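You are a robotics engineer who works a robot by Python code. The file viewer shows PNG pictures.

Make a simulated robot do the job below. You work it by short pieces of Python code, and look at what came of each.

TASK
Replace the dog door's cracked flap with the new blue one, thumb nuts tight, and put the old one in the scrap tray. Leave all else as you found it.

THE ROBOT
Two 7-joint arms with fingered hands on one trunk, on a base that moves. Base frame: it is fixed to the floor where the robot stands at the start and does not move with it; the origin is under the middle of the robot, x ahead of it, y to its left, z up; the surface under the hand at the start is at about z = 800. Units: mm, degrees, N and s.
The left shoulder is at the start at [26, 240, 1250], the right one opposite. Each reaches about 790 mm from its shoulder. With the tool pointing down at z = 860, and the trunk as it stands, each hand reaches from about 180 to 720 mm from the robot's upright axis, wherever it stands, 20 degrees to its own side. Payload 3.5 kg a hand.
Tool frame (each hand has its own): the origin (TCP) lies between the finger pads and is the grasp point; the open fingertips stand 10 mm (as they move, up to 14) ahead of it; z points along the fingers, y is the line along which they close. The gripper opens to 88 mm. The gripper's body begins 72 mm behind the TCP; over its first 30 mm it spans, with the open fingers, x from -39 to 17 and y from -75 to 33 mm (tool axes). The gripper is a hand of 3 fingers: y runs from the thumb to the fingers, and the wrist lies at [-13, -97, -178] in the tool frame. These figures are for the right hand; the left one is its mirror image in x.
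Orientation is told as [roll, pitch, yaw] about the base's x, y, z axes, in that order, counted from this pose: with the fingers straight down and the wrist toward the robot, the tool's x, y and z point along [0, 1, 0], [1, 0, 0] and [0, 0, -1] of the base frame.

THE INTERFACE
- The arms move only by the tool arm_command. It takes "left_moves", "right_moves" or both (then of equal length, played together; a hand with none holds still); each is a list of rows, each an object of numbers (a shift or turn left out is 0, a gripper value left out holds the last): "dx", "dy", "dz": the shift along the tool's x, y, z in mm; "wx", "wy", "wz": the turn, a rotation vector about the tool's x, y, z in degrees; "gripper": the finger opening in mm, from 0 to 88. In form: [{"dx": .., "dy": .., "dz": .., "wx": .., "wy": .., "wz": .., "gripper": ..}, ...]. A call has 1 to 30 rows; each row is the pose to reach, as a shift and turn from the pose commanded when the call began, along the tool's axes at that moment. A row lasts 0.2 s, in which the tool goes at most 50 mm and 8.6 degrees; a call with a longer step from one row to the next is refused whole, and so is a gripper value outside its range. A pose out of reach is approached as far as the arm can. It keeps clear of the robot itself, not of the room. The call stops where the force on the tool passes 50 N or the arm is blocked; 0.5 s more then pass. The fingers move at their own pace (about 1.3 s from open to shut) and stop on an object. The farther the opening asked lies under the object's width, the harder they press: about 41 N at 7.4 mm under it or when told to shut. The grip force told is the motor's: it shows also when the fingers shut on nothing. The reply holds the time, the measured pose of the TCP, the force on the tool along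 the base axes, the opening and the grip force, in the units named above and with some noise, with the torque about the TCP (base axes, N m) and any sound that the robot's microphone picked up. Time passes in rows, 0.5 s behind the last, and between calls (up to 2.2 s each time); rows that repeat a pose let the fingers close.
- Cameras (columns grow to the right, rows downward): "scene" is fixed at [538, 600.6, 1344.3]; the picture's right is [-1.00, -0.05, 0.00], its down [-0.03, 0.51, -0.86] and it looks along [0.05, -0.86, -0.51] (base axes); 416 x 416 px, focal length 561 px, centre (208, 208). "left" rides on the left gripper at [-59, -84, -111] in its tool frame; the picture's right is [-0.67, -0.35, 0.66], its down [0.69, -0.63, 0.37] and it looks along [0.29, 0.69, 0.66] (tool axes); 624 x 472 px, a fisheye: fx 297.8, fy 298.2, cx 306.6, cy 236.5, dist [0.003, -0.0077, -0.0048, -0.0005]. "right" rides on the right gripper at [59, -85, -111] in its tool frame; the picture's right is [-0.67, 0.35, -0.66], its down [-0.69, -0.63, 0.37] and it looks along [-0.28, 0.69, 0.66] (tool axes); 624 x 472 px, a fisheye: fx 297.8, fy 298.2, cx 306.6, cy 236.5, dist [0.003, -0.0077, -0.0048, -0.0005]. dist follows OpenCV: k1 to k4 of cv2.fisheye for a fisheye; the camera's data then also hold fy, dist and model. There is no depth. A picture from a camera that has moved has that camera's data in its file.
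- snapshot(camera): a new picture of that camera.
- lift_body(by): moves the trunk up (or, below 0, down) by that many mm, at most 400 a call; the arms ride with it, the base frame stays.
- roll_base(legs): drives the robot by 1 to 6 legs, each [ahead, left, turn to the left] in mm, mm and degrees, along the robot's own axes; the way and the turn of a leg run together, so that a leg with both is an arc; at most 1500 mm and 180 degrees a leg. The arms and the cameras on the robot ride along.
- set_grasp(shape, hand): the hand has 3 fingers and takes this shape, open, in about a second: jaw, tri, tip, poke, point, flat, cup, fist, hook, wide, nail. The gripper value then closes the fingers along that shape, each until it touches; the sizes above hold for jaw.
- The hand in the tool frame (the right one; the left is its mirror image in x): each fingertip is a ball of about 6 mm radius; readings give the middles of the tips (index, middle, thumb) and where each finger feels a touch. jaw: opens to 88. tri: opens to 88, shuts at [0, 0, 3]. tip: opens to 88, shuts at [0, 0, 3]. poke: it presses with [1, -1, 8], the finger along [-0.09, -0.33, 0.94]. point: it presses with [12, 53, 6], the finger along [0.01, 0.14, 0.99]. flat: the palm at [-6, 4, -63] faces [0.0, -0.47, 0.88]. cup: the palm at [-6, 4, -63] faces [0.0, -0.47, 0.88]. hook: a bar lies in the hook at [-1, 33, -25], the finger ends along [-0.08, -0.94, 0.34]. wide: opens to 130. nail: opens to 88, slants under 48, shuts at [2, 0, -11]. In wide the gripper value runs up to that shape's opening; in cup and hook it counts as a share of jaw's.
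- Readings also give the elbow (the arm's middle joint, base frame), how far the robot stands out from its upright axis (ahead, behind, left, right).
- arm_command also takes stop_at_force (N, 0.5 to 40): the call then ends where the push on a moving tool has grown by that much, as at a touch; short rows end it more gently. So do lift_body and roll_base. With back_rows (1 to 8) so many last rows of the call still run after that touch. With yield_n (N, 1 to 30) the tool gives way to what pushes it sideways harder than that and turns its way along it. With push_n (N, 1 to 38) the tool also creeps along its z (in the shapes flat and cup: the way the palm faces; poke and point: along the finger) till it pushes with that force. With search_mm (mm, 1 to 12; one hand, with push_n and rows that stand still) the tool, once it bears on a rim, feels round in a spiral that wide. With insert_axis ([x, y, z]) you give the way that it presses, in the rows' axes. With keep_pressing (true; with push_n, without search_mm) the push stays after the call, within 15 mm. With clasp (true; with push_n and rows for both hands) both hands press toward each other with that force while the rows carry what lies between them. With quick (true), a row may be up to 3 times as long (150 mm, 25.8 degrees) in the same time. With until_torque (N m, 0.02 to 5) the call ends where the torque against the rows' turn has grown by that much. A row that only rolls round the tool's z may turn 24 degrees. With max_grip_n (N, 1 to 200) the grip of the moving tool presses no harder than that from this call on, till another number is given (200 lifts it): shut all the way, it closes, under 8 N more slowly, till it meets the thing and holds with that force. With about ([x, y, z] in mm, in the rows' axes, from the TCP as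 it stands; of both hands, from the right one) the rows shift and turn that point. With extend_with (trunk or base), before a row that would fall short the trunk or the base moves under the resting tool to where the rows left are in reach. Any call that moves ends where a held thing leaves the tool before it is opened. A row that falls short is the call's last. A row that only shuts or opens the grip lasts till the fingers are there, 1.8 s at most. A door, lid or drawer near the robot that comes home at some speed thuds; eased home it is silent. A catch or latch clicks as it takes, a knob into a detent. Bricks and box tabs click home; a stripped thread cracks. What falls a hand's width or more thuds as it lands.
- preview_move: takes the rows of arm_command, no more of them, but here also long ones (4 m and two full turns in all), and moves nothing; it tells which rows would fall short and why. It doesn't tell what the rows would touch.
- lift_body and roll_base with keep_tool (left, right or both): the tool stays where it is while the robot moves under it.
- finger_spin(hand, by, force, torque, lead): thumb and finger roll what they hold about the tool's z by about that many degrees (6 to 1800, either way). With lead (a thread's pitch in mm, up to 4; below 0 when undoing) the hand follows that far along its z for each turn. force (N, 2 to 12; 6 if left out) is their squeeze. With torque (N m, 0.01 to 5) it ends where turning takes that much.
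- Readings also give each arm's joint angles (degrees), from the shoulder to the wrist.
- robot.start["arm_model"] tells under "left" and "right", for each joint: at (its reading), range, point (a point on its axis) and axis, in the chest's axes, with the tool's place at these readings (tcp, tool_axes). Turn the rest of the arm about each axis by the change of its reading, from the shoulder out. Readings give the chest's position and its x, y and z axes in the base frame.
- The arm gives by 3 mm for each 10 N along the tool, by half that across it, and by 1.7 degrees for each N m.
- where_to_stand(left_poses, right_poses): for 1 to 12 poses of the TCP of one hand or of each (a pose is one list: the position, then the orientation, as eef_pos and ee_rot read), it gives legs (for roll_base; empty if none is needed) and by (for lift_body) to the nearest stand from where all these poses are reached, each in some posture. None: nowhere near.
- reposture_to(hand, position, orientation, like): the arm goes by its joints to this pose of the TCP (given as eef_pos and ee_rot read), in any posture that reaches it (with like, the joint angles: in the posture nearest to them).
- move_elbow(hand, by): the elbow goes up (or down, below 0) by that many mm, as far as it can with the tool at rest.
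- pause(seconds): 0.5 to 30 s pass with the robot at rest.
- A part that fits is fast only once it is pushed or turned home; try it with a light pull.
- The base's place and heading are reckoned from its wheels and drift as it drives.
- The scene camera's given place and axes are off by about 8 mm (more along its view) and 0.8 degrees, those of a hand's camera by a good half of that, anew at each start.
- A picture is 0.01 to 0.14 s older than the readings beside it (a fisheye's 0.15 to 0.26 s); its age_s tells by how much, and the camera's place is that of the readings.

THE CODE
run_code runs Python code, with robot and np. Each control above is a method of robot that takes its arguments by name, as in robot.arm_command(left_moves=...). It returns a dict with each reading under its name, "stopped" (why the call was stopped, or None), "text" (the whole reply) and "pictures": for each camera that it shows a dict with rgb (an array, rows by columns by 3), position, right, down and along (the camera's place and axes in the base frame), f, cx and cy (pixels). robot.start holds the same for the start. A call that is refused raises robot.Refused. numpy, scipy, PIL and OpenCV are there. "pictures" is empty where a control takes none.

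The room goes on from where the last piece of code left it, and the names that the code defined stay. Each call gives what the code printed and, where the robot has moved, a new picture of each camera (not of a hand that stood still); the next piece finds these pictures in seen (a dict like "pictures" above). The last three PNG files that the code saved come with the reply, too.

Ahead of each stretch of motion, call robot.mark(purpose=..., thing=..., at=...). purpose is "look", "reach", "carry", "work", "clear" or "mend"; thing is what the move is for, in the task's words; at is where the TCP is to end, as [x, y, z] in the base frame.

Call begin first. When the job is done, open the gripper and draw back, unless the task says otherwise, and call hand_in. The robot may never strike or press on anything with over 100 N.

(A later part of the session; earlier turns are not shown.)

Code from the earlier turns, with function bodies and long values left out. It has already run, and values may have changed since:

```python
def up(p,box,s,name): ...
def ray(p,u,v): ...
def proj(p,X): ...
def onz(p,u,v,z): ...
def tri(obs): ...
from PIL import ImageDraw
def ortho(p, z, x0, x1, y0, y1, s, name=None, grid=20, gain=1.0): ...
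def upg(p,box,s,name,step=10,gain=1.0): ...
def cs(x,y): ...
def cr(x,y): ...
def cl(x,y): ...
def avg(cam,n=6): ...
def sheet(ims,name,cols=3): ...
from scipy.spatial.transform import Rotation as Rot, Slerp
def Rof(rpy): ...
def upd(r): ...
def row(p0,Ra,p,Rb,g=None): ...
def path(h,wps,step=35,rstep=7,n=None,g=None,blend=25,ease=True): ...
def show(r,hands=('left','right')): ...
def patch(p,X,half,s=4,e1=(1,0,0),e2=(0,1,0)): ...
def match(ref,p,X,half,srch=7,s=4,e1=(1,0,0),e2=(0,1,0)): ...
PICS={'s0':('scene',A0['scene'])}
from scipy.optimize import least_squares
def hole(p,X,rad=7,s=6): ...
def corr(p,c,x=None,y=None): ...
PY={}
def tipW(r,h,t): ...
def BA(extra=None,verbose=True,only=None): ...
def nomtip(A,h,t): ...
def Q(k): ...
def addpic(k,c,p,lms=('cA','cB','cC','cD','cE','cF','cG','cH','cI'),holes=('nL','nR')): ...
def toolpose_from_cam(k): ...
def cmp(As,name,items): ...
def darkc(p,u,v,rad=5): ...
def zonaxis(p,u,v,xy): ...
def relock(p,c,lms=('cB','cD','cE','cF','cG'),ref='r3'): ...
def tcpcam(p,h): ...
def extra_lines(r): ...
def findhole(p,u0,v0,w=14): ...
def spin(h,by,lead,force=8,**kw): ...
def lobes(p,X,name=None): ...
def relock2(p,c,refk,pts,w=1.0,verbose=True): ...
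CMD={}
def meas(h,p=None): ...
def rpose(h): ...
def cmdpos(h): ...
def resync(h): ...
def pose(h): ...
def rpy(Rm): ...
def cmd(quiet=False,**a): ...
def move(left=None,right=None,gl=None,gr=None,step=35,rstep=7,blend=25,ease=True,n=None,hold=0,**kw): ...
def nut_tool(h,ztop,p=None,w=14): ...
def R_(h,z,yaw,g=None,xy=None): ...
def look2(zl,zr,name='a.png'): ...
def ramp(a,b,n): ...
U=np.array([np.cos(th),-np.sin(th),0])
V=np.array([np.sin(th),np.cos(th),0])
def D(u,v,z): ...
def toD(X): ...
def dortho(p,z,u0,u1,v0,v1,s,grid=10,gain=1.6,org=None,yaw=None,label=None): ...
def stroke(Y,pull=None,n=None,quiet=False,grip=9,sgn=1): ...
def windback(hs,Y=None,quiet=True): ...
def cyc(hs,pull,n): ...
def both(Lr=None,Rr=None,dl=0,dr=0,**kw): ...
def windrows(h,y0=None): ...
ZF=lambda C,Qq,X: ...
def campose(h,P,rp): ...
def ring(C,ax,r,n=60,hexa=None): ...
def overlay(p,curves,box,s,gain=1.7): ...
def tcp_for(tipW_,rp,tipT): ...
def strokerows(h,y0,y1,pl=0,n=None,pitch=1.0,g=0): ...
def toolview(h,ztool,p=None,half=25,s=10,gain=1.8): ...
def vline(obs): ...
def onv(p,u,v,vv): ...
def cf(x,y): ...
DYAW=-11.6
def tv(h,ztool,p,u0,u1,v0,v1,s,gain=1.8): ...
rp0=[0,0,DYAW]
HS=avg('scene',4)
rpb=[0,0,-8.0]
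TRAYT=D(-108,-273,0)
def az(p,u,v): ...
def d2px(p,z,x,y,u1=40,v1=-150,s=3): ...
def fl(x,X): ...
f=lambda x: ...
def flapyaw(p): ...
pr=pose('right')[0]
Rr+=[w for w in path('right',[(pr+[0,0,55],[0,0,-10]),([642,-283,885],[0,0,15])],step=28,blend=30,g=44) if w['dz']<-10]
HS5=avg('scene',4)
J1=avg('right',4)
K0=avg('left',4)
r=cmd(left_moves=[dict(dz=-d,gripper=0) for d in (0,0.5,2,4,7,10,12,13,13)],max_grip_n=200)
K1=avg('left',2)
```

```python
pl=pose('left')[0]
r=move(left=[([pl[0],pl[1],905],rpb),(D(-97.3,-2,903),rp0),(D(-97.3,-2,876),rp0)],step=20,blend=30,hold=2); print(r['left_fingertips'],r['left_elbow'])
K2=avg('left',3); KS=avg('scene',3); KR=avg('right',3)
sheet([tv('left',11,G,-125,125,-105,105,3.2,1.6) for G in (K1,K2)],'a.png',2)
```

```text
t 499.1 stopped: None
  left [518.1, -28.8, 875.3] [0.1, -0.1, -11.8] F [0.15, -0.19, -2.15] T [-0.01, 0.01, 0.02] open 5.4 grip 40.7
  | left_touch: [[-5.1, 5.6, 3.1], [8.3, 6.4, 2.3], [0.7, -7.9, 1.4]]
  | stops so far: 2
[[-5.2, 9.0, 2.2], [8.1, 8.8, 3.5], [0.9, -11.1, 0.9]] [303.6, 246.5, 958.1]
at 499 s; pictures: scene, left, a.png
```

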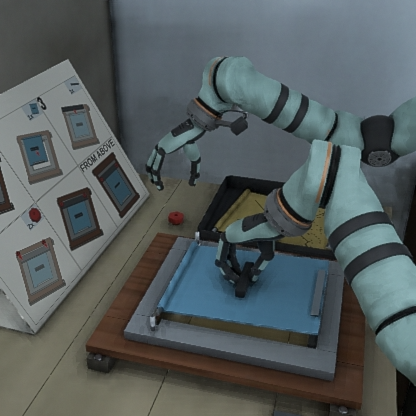

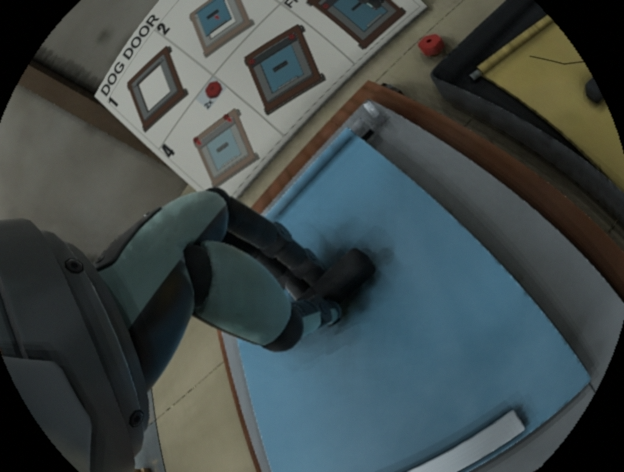

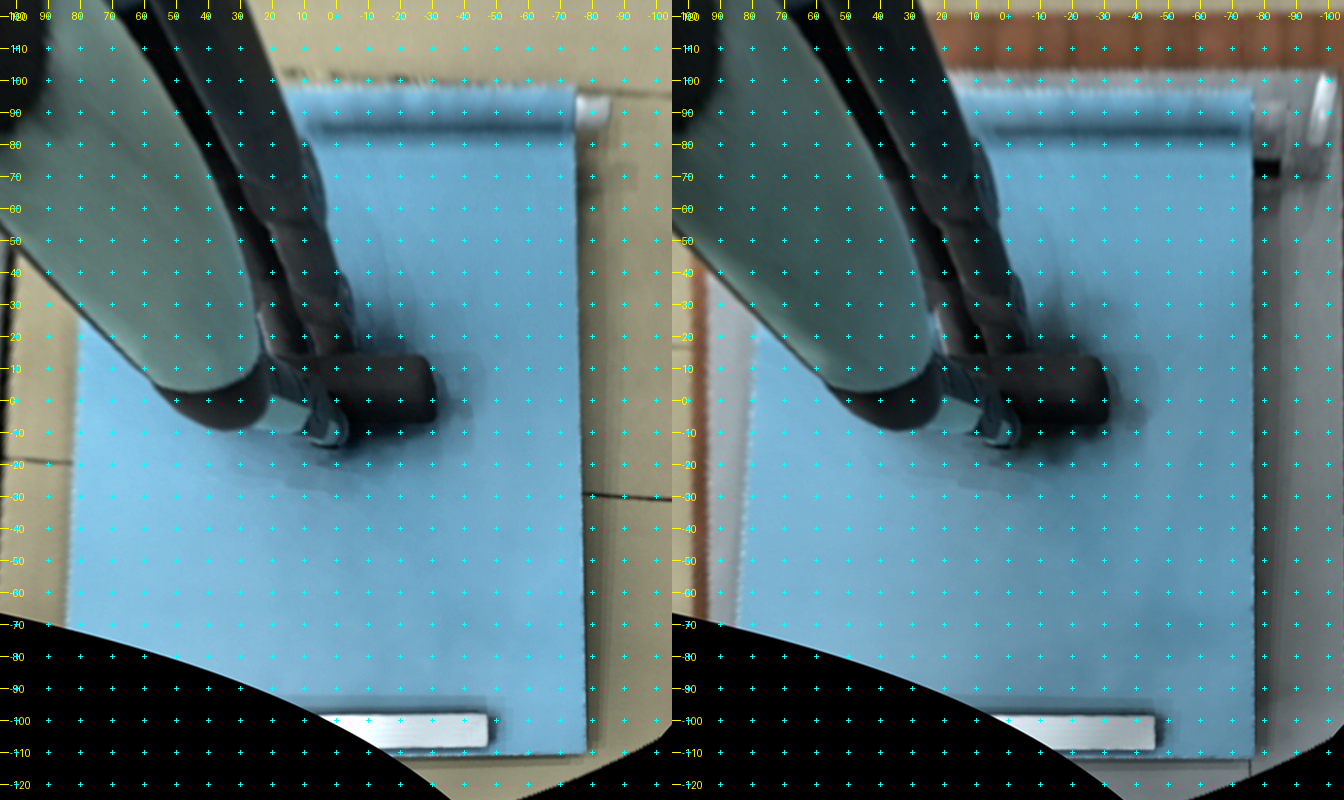

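```python
from scipy.ndimage import map_coordinates, gaussian_filter1d
def edgepts(p,chan,A,B,outdir,n=12,rng=4.0,pol=0):
    """edge points near the segment A-B (world); pol=+1: channel falls toward outdir"""
    out=[]
    for t in np.linspace(0,1,n):
        X=A+(B-A)*t; uv=proj(p,X); d=proj(p,X+(B-A)/np.linalg.norm(B-A))-uv; d/=np.linalg.norm(d); nn=np.array([-d[1],d[0]])
        if nn@(proj(p,X+outdir)-uv)<0: nn=-nn
        s=np.arange(-rng,rng+.01,.25); pts=uv+s[:,None]*nn
        if pts.min()<2 or pts[:,0].max()>chan.shape[1]-3 or pts[:,1].max()>chan.shape[0]-3: continue
        pr=np.mean([map_coordinates(chan,[(pts+k*d)[:,1],(pts+k*d)[:,0]],order=1) for k in (-1.5,-.75,0,.75,1.5)],0)
        g=-gaussian_filter1d(pr,2,order=1); g=g*pol if pol else np.abs(g)
        i=g.argmax()
        if i<2 or i>len(s)-3 or g[i]<0.35: continue
        di=(g[i-1]-g[i+1])/(2*(g[i-1]-2*g[i]+g[i+1])); out.append((t,uv+(s[i]+di*.25)*nn,nn))
    return out
def blue(p): f=p['rgb'].astype(float); return f[...,2]-f[...,0]
def gray(p): return p['rgb'].astype(float).mean(2)
def drawm(p,segs,pts,box,s,gain=1.6):
    im=overlay(p,[np.linspace(a,b,20) for a,b in segs],box,s,gain); d=ImageDraw.Draw(im)
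    for u,v in pts:
        x=(u-box[0]+.5)*s;y=(v-box[1]+.5)*s; d.ellipse([x-1.5,y-1.5,x+1.5,y+1.5],fill='red')
    return im
qL=corr(K2,'left'); qS=corr(KS,'scene',None,PY['s0']); qR=corr(KR,'right')
sheet([upg(KS,(135,220,345,365),5,None,10,1.6)],'a.png',1)
sheet([upg(KR,(20,0,180,200),5,None,10,1.8),upg(K2,(310,80,430,200),8,None,10,1.8)],'b.png',2)
```

```text
at 499 s; pictures: a.png, b.png
```

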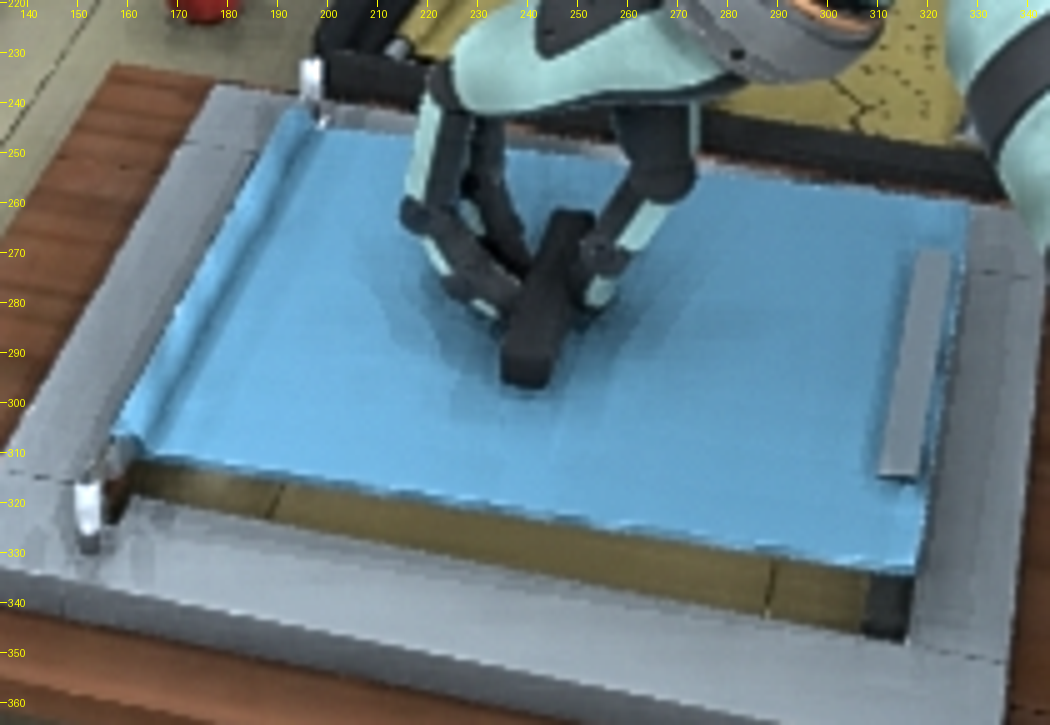

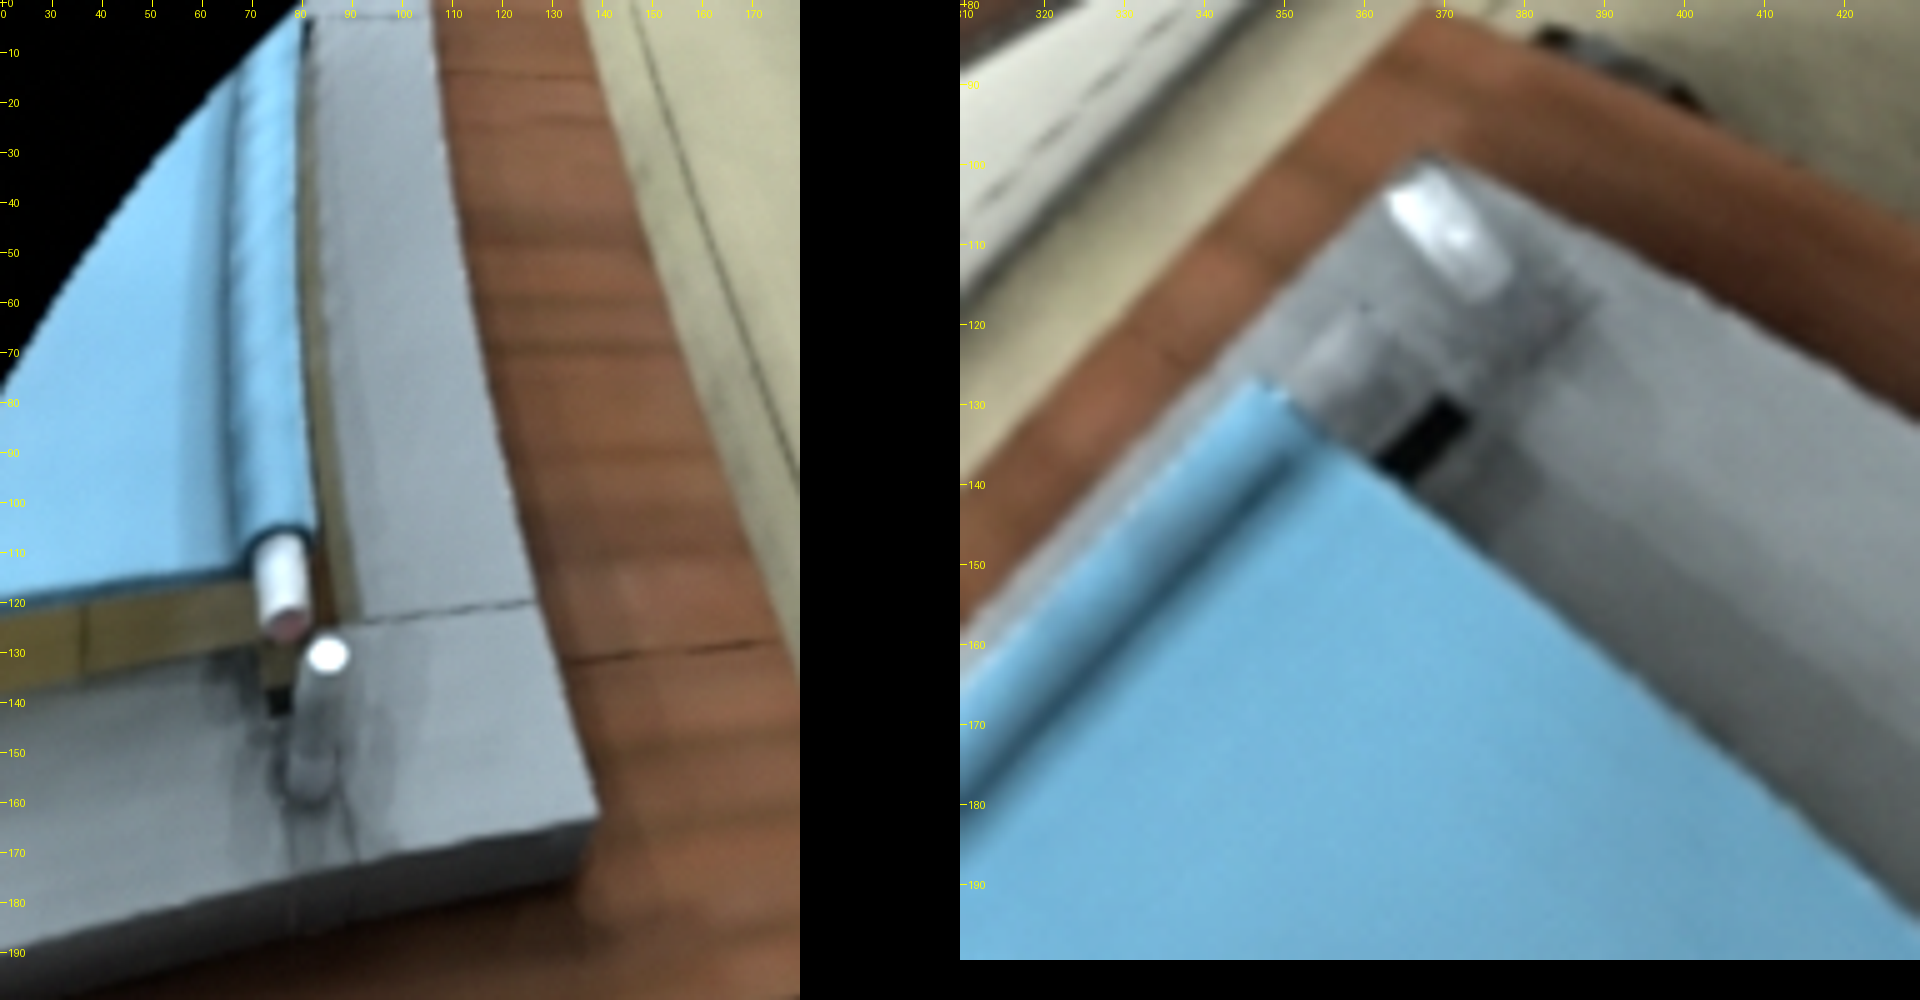

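```python
FR=dict(vo=116.5,vi=81.,uf=36.,ui=11.,un=-208.,uo=-233.,z=844.8,v0=0.,yaw=0.)
FK=list(FR)
def Dv(F,u,v,z=None):
    a=np.radians(F['yaw']); return D(u*np.cos(a)-v*np.sin(a),u*np.sin(a)+v*np.cos(a)+F['v0'],F['z'] if z is None else z)
def fedge(F,name,a,b):
    s={'L':1,'R':-1}
    if name in('oL','oR'): v=s[name[1]]*F['vo']; return Dv(F,a,v),Dv(F,b,v),s[name[1]]*V
    if name in('iL','iR'): v=s[name[1]]*F['vi']; return Dv(F,a,v),Dv(F,b,v),-s[name[1]]*V
    u,o_={'oF':(F['uf'],U),'iF':(F['ui'],-U),'iN':(F['un'],U),'oN':(F['uo'],-U)}[name]; return Dv(F,u,a),Dv(F,u,b),o_
def lineres(p,A,B,pts):
    if not pts: return np.zeros(0)
    T=np.array([t for t,_,_ in pts]); uv=proj(p,A+(B-A)*T[:,None]); return np.array([(q_-m)@nn for (t,q_,nn),m in zip(pts,uv)])
use={'l1':[('oL',-150,-35),('oR',-150,-35),('iL',-150,-35),('iR',-150,-35),('oF',-90,80)],
     'r1':[('oL',-130,-35),('oR',-150,-35),('iL',-130,-35),('iR',-150,-35),('oF',-80,80)],
     'l0':[('oL',-220,-45),('oR',-220,-45),('iL',-200,-45),('iR',-200,-45),('oN',-100,100),('iN',55,75),('iN',-75,-55)],
     'r0':[('oL',-200,-45),('oR',-220,-45),('iL',-200,-45),('iR',-200,-45),('oN',-100,80),('iN',55,75),('iN',-75,-55)],
     'r10':[('oL',-190,25),('iL',-200,-15),('oF',-5,95),('iF',0,75),('iN',55,75)],
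     'l4':[('oL',-200,-40),('iL',-200,-40),('oR',-200,-40),('iR',-200,-40),('oF',-80,60)],
     'r6':[('oR',-170,-40),('iR',-170,-40),('iL',-170,-40),('oF',-70,70)],
     's10':[('oL',-220,25),('iL',-200,-15),('oF',-100,100),('iF',-70,70),('oN',-100,100)]}
QQ={k:Q(k) for k in use}; QQ['s10']=corr(PICS['s10'][1],'scene',None,PY['s0'])
for it in range(2):
    EP=[]
    for k,es in use.items():
        for nm,a,b in es:
            A,B,o_=fedge(FR,nm,a,b); EP.append((k,nm,a,b,edgepts(QQ[k],gray(QQ[k]),A,B,o_,10,3.0,1)))
    f=lambda x: np.concatenate([lineres(QQ[k],*fedge(dict(zip(FK,x)),nm,a,b)[:2],pts) for k,nm,a,b,pts in EP])
    o=least_squares(f,[FR[k] for k in FK],loss='soft_l1',f_scale=.4); FR.update(dict(zip(FK,o.x)))
print({k:round(v,2) for k,v in FR.items()},np.sqrt(np.mean(o.fun**2)))
for k,nm,a,b,pts in EP: rr=lineres(QQ[k],*fedge(FR,nm,a,b)[:2],pts); print(k,nm,len(pts),round(float(np.median(rr)),2) if len(rr) else None,end=' | ')
```

```text
{'vo': np.float64(115.83), 'vi': np.float64(80.76), 'uf': np.float64(36.05), 'ui': np.float64(11.23), 'un': np.float64(-208.41), 'uo': np.float64(-233.27), 'z': np.float64(844.27), 'v0': np.float64(0.29), 'yaw': np.float64(0.12)} 0.25395451518338524
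l1 oL 10 0.06 | l1 oR 10 -0.05 | l1 iL 10 0.09 | l1 iR 10 0.14 | l1 oF 10 0.2 | r1 oL 10 -0.05 | r1 oR 10 0.13 | r1 iL 10 0.06 | r1 iR 10 0.12 | r1 oF 10 -0.14 | l0 oL 10 0.08 | l0 oR 10 0.25 | l0 iL 10 0.16 | l0 iR 10 -0.18 | l0 oN 10 0.09 | l0 iN 10 0.1 | l0 iN 10 -0.08 | r0 oL 10 0.01 | r0 oR 10 0.05 | r0 iL 10 0.16 | r0 iR 10 -0.2 | r0 oN 10 -0.05 | r0 iN 10 0.36 | r0 iN 10 0.15 | r10 oL 10 0.11 | r10 iL 10 0.04 | r10 oF 10 0.29 | r10 iF 10 -0.11 | r10 iN 10 -0.24 | l4 oL 7 -0.13 | l4 iL 8 -0.37 | l4 oR 8 0.33 | l4 iR 10 0.06 | l4 oF 10 0.06 | r6 oR 7 -0.71 | r6 iR 8 -0.04 | r6 iL 10 0.1 | r6 oF 10 -0.53 | s10 oL 10 0.04 | s10 iL 10 -0.13 | s10 oF 10 0.13 | s10 iF 10 0.01 | s10 oN 10 -0.04 |
at 499 s; pictures: none, as the robot has not moved
```

```python
FD=dict(w=79.3,un=-109.7,ur=97.3,rr=5.5,zr=-1.0)
def flapX(x,X): return D(*(Rot.from_euler('xyz',x[3:6],degrees=True).apply(np.array(X,float))+x[:3]))
def flapedge(x,p,nm,a,b,Fd):
    Rm=Rot.from_euler('xyz',x[3:6],degrees=True); cam=Rm.inv().apply(toD(p['position'])-x[:3])
    if nm in('L','R'):
        s=1 if nm=='L' else -1; z=-3 if s*cam[1]>Fd['w'] else 0
        return flapX(x,[a,s*Fd['w'],z]),flapX(x,[b,s*Fd['w'],z]),s*V
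    if nm=='N':
        z=-3 if cam[0]<Fd['un'] else 0
        return flapX(x,[Fd['un'],a,z]),flapX(x,[Fd['un'],b,z]),-U
    if nm=='rod':
        d=np.array([Fd['ur']-cam[0],Fd['zr']-cam[2]]); d/=np.linalg.norm(d); n=np.array([-d[1],d[0]]); n*=np.sign(n[0])
        return flapX(x,[Fd['ur']+Fd['rr']*n[0],a,Fd['zr']+Fd['rr']*n[1]]),flapX(x,[Fd['ur']+Fd['rr']*n[0],b,Fd['zr']+Fd['rr']*n[1]]),U
FUSE={'left':[('R',-100,80),('N',-70,-20),('L',-65,10),('rod',-70,5)],'scene':[('L',-100,80),('R',45,85),('R',-100,-45),('N',55,75),('N',-75,-55),('rod',-70,70)],'right':[('rod',-70,40),('R',60,85)]}
RUSE={'left':[('oR',-130,20),('oF',-100,-20),('oL',-150,-70)],'scene':[('oL',-220,25),('iL',-200,-20),('oF',-100,100),('oN',-60,100)],'right':[('oR',-45,30),('oF',-110,40),('iF',-70,40),('iR',-45,-12)]}
def fitflap(pics,x0,free=False,name='a.png',fuse=None,ruse=None):
    fuse=fuse or FUSE; ruse=ruse or RUSE; cams=list(pics); z=np.r_[x0,np.zeros(6*len(cams)),np.zeros(3)]
    def un(z):
        Fd=dict(FD); Fd['w']+=z[-3]; Fd['un']+=z[-2]; Fd['rr']+=z[-1]
        return z[:6],{c:corr(pics[c],c,None,(PY['s0'] if c=='scene' else 0)+z[6+6*i:12+6*i]) for i,c in enumerate(cams)},Fd
    for rng in (9,4,2.5):
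        x,Qc,Fd=un(z)
        E1_=[(c,nm,a,b,edgepts(Qc[c],blue(Qc[c]),*flapedge(x,Qc[c],nm,a,b,Fd),8,rng*(0.6 if c=='scene' else 1),1)) for c in cams for nm,a,b in fuse[c]]
        E2_=[(c,nm,a,b,edgepts(Qc[c],gray(Qc[c]),*fedge(FR,nm,a,b),8,min(rng,4.5),1)) for c in cams for nm,a,b in ruse[c]]
        def f(z):
            x,Qc,Fd=un(z)
            r_=[lineres(Qc[c],*flapedge(x,Qc[c],nm,a,b,Fd)[:2],pts)/.4 for c,nm,a,b,pts in E1_]+[lineres(Qc[c],*fedge(FR,nm,a,b)[:2],pts)/.4 for c,nm,a,b,pts in E2_]
            r_+=[z[6+6*i:12+6*i]/(np.array([.4,.4,.4,.03,.03,.03]) if c=='scene' else np.array([1,1,1,.12,.12,.12])) for i,c in enumerate(cams)]+[z[-3:]/(0.8 if free else .05)]
            return np.concatenate(r_)
        o=least_squares(f,z,loss='soft_l1',f_scale=1); z=o.x
    x,Qc,Fd=un(z); print('pose',x.round(2),'dims',{k:round(v,1) for k,v in Fd.items()},'rms px',round(.4*np.sqrt(np.mean(o.fun**2)),2))
    for nm,X in (('pinL',[Fd['ur'],85,Fd['zr']]),('pinR',[Fd['ur'],-85,Fd['zr']]),('nearL',[Fd['un'],Fd['w'],-1.5]),('nearR',[Fd['un'],-Fd['w'],-1.5])): print(' ',nm,toD(flapX(x,X)),end='')
    print(); print({c:z[6+6*i:12+6*i].round(2).tolist() for i,c in enumerate(cams)})
    if name:
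        ims=[]
        for c,box,s in (('left',(210,70,624,472),1.8),('scene',(120,220,350,385),3.2),('right',(0,0,200,220),3.2)):
            if c in cams:
                segs=[flapedge(x,Qc[c],nm,a,b,Fd)[:2] for cc,nm,a,b,_ in E1_ if cc==c]+[fedge(FR,nm,a,b)[:2] for cc,nm,a,b,_ in E2_ if cc==c]
                ims.append(drawm(Qc[c],segs,[q_ for cc,_,_,_,pts in E1_+E2_ if cc==c for _,q_,_ in pts],box,s))
        sheet(ims,name,2)
    return x,Fd,Qc
xf,Fd,Qc=fitflap({'left':K2,'scene':KS,'right':KR},np.array([-97.5,0,864.5,0,2.5,0]),free=True); print(toD(pose('left')[0]))
```

```text
pose [-1.0042e+02 -6.5000e-01  8.6395e+02 -3.7000e-01  2.9600e+00 -3.3000e-01] dims {'w': np.float64(79.3), 'un': np.float64(-108.3), 'ur': 97.3, 'rr': np.float64(6.8), 'zr': -1.0} rms px 0.38
  pinL [ -2.8  83.8 857.4]  pinR [ -3.8 -86.2 858.5]  nearL [-208.2   79.3  867.5]  nearR [-209.1  -79.3  868.6]
{'left': [1.64, 1.88, -0.25, -0.03, 0.01, -0.05], 'scene': [-0.16, -0.03, -0.02, -0.01, 0.01, -0.01], 'right': [-1.04, -1.87, 3.91, 0.13, 0.16, -0.03]}
[-97.3  -2.  876. ]
at 499 s; pictures: a.png
```

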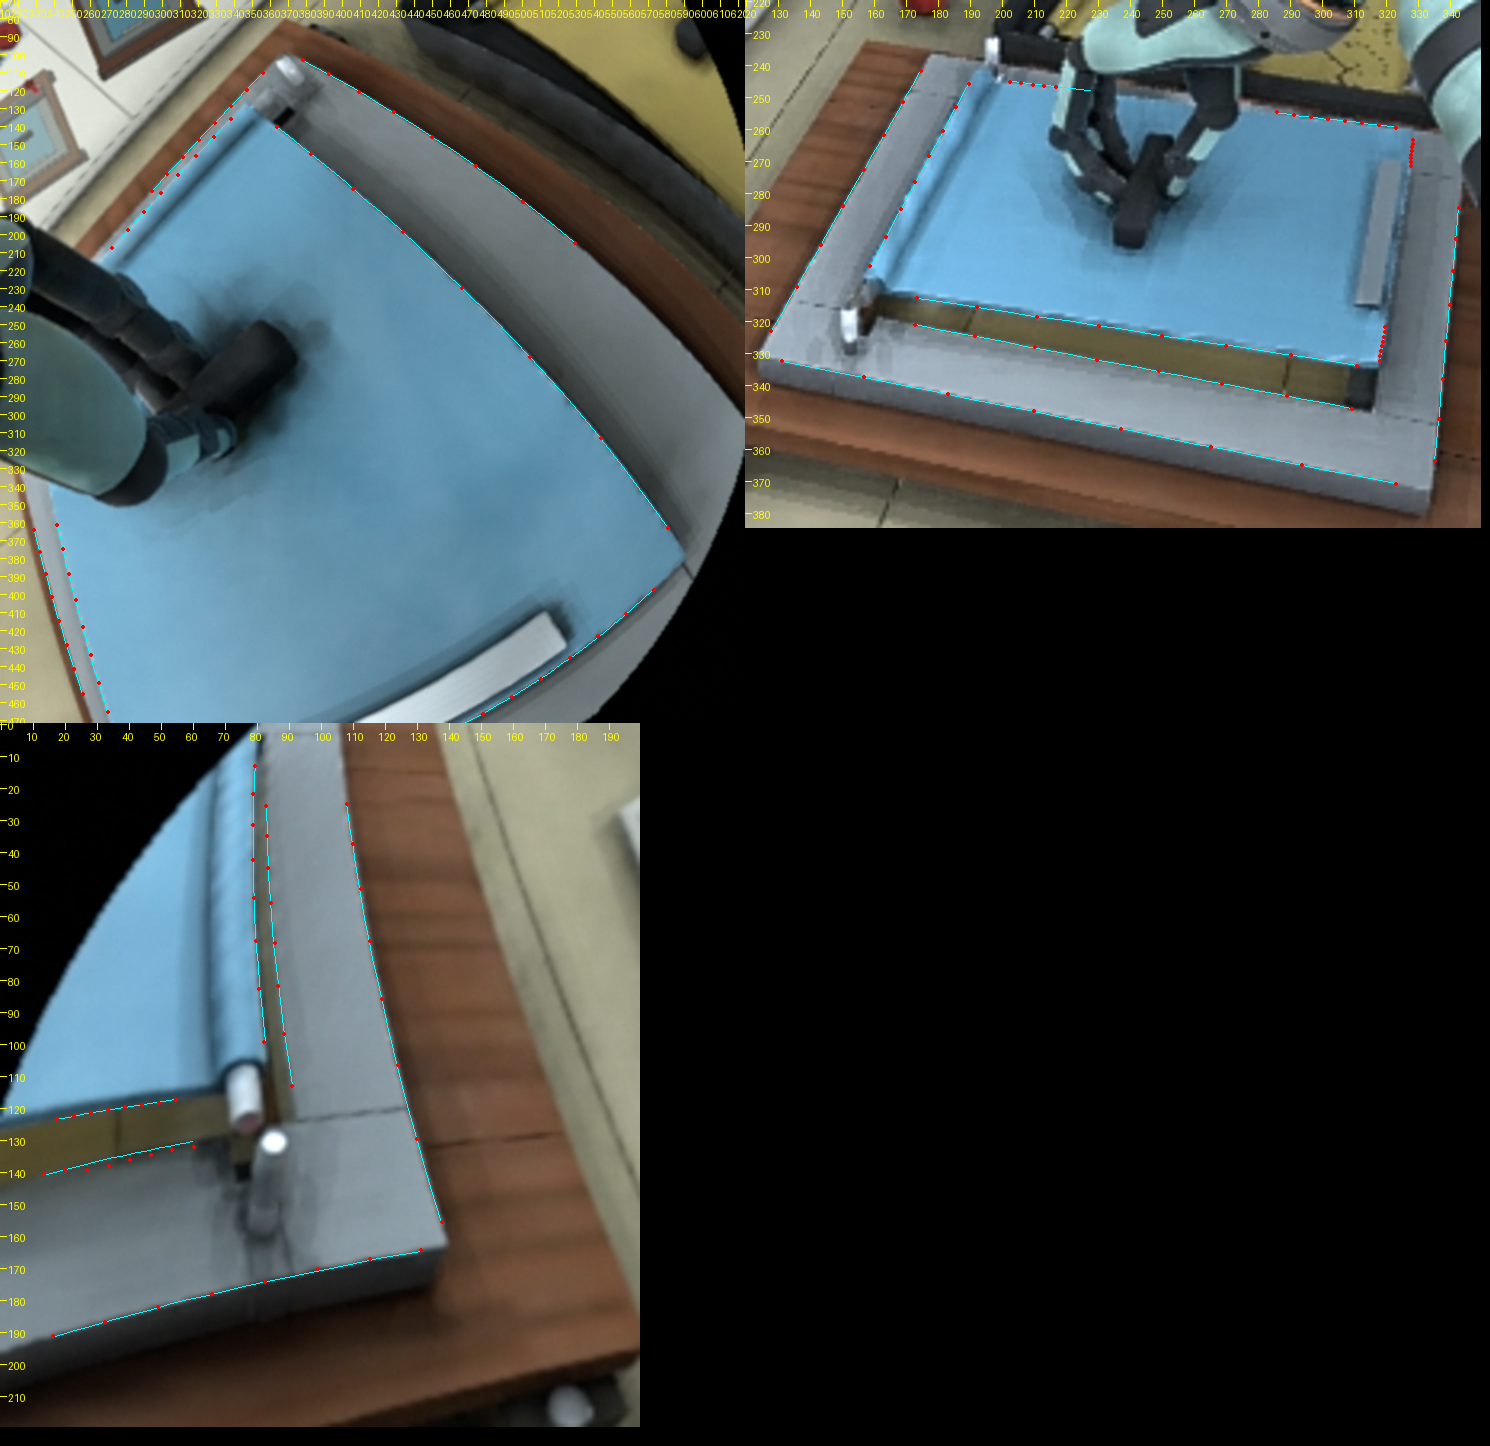

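```python
rpf=[0.4,-1.0,DYAW+0.4]
r=move(left=[(D(-95.1,-1.0,866.5),rpf)],n=5,hold=2,stop_at_force=5)
K3=avg('left',3); KS=avg('scene',3); KR=avg('right',3)
FUSE['right']=[('rod',-70,40)]; RUSE['right']=[('oR',-45,30),('oF',-110,40),('iF',-70,40)]
xf,Fd,Qc=fitflap({'left':K3,'scene':KS,'right':KR},xf+[2.2,1,-9.5,.4,-1,.4],free=True,name=None)
sheet([upg(KR,(40,90,130,180),9,None,10,1.8),upg(K3,(320,90,410,180),9,None,10,1.8),upg(KS,(140,295,185,340),18,None,10,1.6),upg(KS,(295,315,340,360),18,None,10,1.6)],'b.png',2)
```

```text
t 500.7 stopped: None
  left [520.8, -28.4, 866.8] [0.4, -1.3, -11.2] F [0.15, 0.37, -2.02] T [-0.02, 0.04, 0.01] open 5.4 grip 40.8
  | left_touch: [[-5.1, 6.5, 2.8], [8.4, 6.1, 3.5], [-0.9, -8.2, 2.2]]
  | stops so far: 2
pose [-9.7990e+01  9.2000e-01  8.5441e+02  2.2000e-01  1.8200e+00  1.4000e-01] dims {'w': np.float64(79.2), 'un': np.float64(-108.5), 'ur': 97.3, 'rr': np.float64(7.0), 'zr': -1.0} rms px 0.16
  pinL [ -1.   86.2 850.7]  pinR [-6.00e-01 -8.38e+01  8.50e+02]  nearL [-206.7   79.9  856.7]  nearR [-206.3  -78.5  856. ]
{'left': [-0.06, -0.21, 0.03, 0.01, 0.05, -0.05], 'scene': [-0.17, -0.03, -0.02, -0.0, 0.01, -0.0], 'right': [-0.23, -0.35, 1.15, 0.02, 0.0, -0.02]}
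at 501 s; pictures: scene, left, b.png
```

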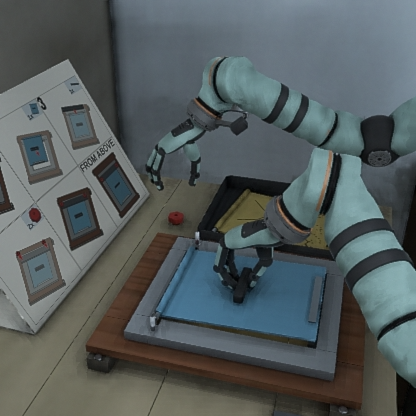

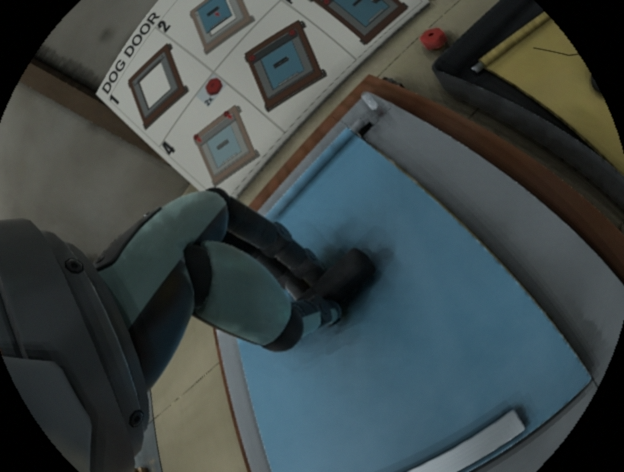

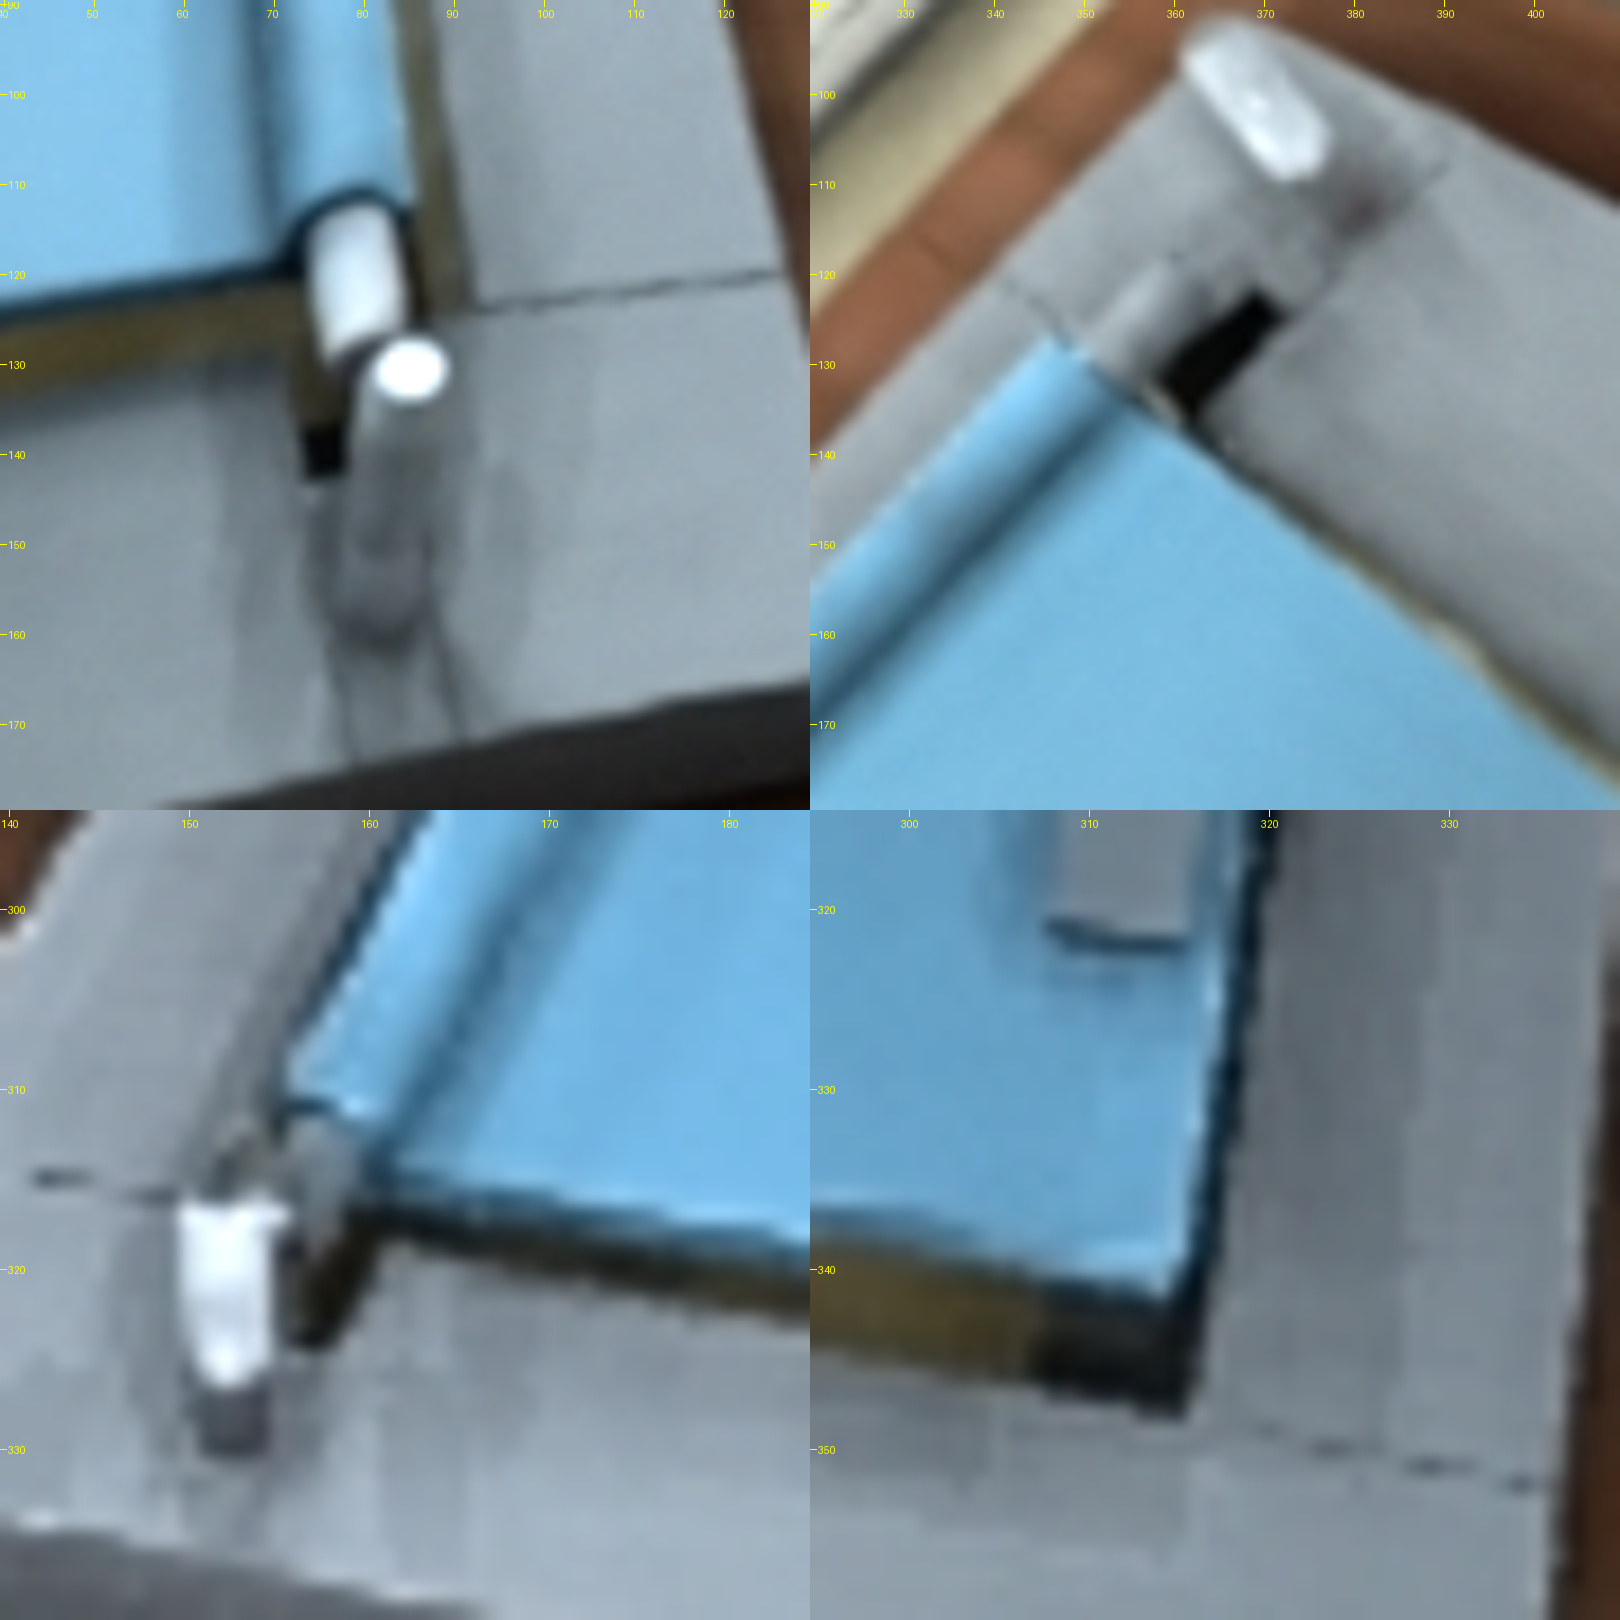

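```python
p0,Ra=pose('left')
rows=[row(p0,Ra,D(-95.1,-1.4,z),Rof(rpf)) for z in np.arange(865,845,-1.5)]
r=cmd(left_moves=rows,stop_at_force=5)
K4=avg('left',3); KS=avg('scene',3); KR=avg('right',3); zt=r['left_eef_pos'][2]
sheet([upg(KR,(40,90,130,180),9,None,10,1.8),upg(K4,(320,90,410,180),9,None,10,1.8),upg(KS,(140,295,185,340),18,None,10,1.6),upg(KS,(295,315,340,360),18,None,10,1.6)],'b.png',2)
```

```text
t 504.1 stopped: stopped in row 14 (left hand): the force on the tool changed by as much as was asked; the commanded pose now lies on the row's line, as far along as the tool got
  left [519.0, -28.4, 848.4] [0.4, -1.4, -11.2] F [-0.6, 0.0, -0.1] T [-0.03, -0.05, -0.02] open 5.4 grip 40.9
  | left_touch: [[-5.3, 5.4, 2.5], [8.2, 5.8, 2.9], [0.2, -7.5, 2.0]]
  | stops so far: 2
  | stopped in row 14 (left hand): the force on the tool changed by as much as was asked; the commanded pose now lies on the row's line, as far along as the tool got
at 504 s; pictures: scene, left, b.png
```

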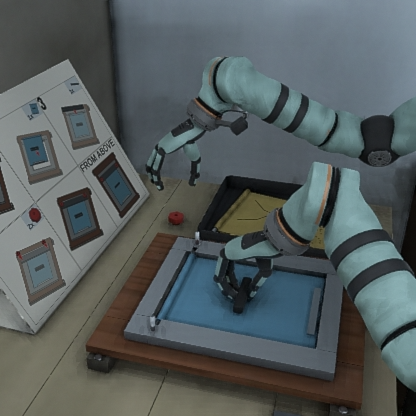

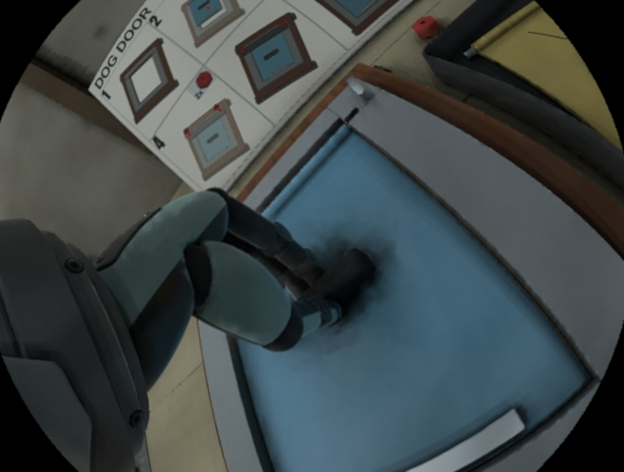

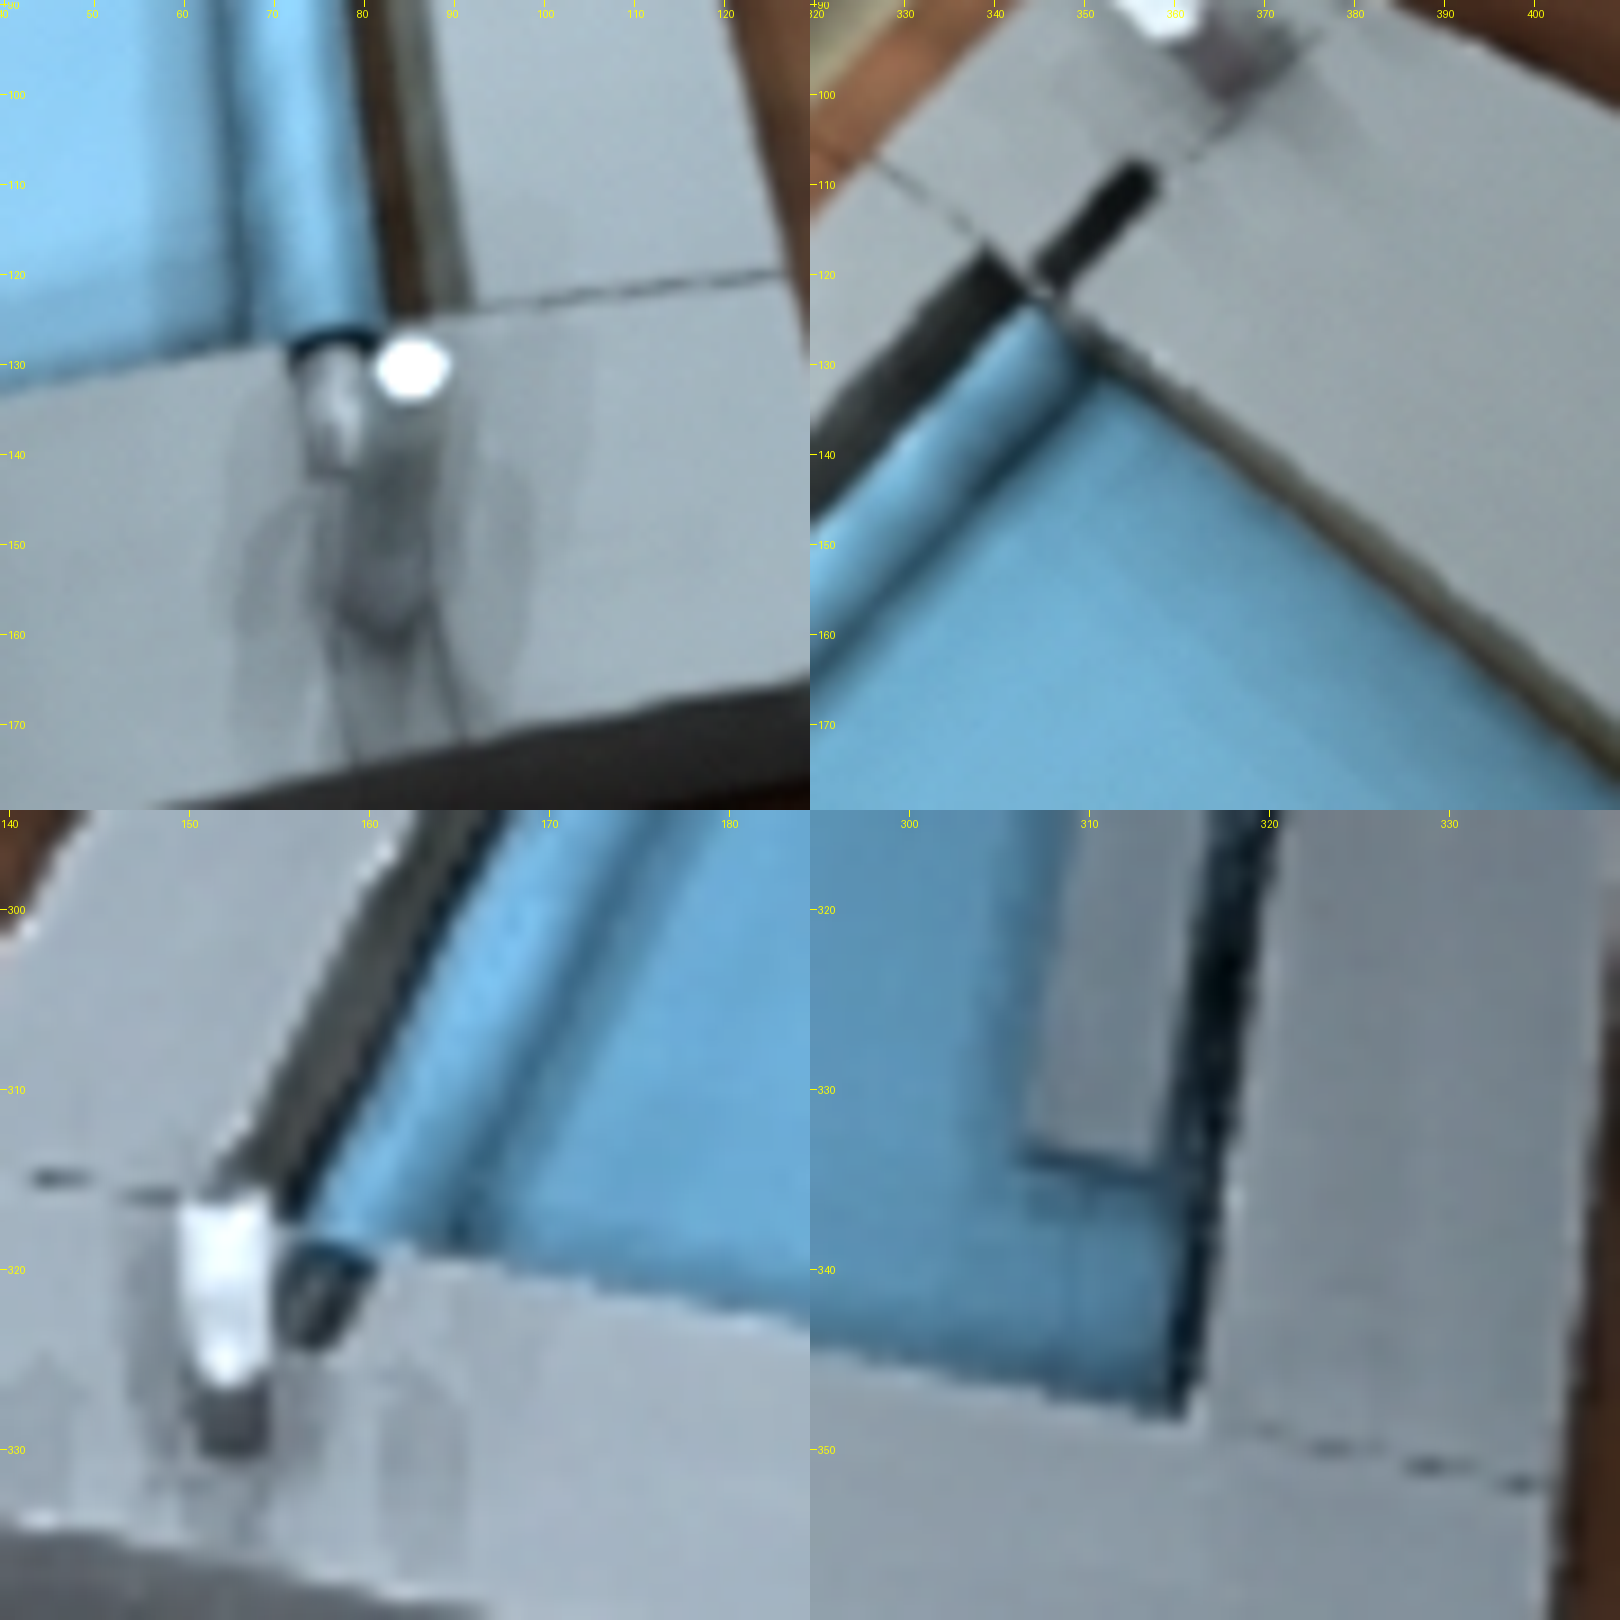

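```python
robot.mark(purpose='reach',thing='clamp bar',at=[482.7,261,810])
CMD['left']=None; pl=pose('left')[0]; print(pl)
BP=np.array([482.7,261.0])
Lr=[dict(gripper=30),dict(gripper=30,dz=-.01),dict(dz=-6,gripper=32)]
Lr+=[w for w in path('left',[(pl+[0,0,42],rp0),([BP[0]+3,BP[1]-25,880],rp0),([*BP,822],rp0)],step=30,blend=25,g=48) if w['dz']<-9 or abs(w['dx'])>30]
r=cmd(left_moves=Lr,max_grip_n=24); print(r['left_elbow'])
L1=avg('left',3); LS=avg('scene',4)
P,Rt=tcpcam(L1,'left')
dortho(corr(L1,'left'),808.5,-35,35,-135,135,5,10,1.8,org=pose('left')[0][:2],yaw=DYAW).save('a.png')
sheet([upg(HS,(120,225,350,385),4,None,20,1.6),upg(LS,(120,225,350,385),4,None,20,1.6)],'b.png',2)
```

```text
[519.70833285 -29.01352059 847.53588419]
t 510.1 stopped: None
  left [482.7, 261.1, 823.2] [0.2, 0.0, -11.3] F [0.0, 0.6, -0.1] T [0.01, -0.04, 0.02] open 46.7 grip 0.1
  | stops so far: 2
[154.8, 453.6, 954.1]
at 510 s; pictures: scene, left, a.png, b.png
```

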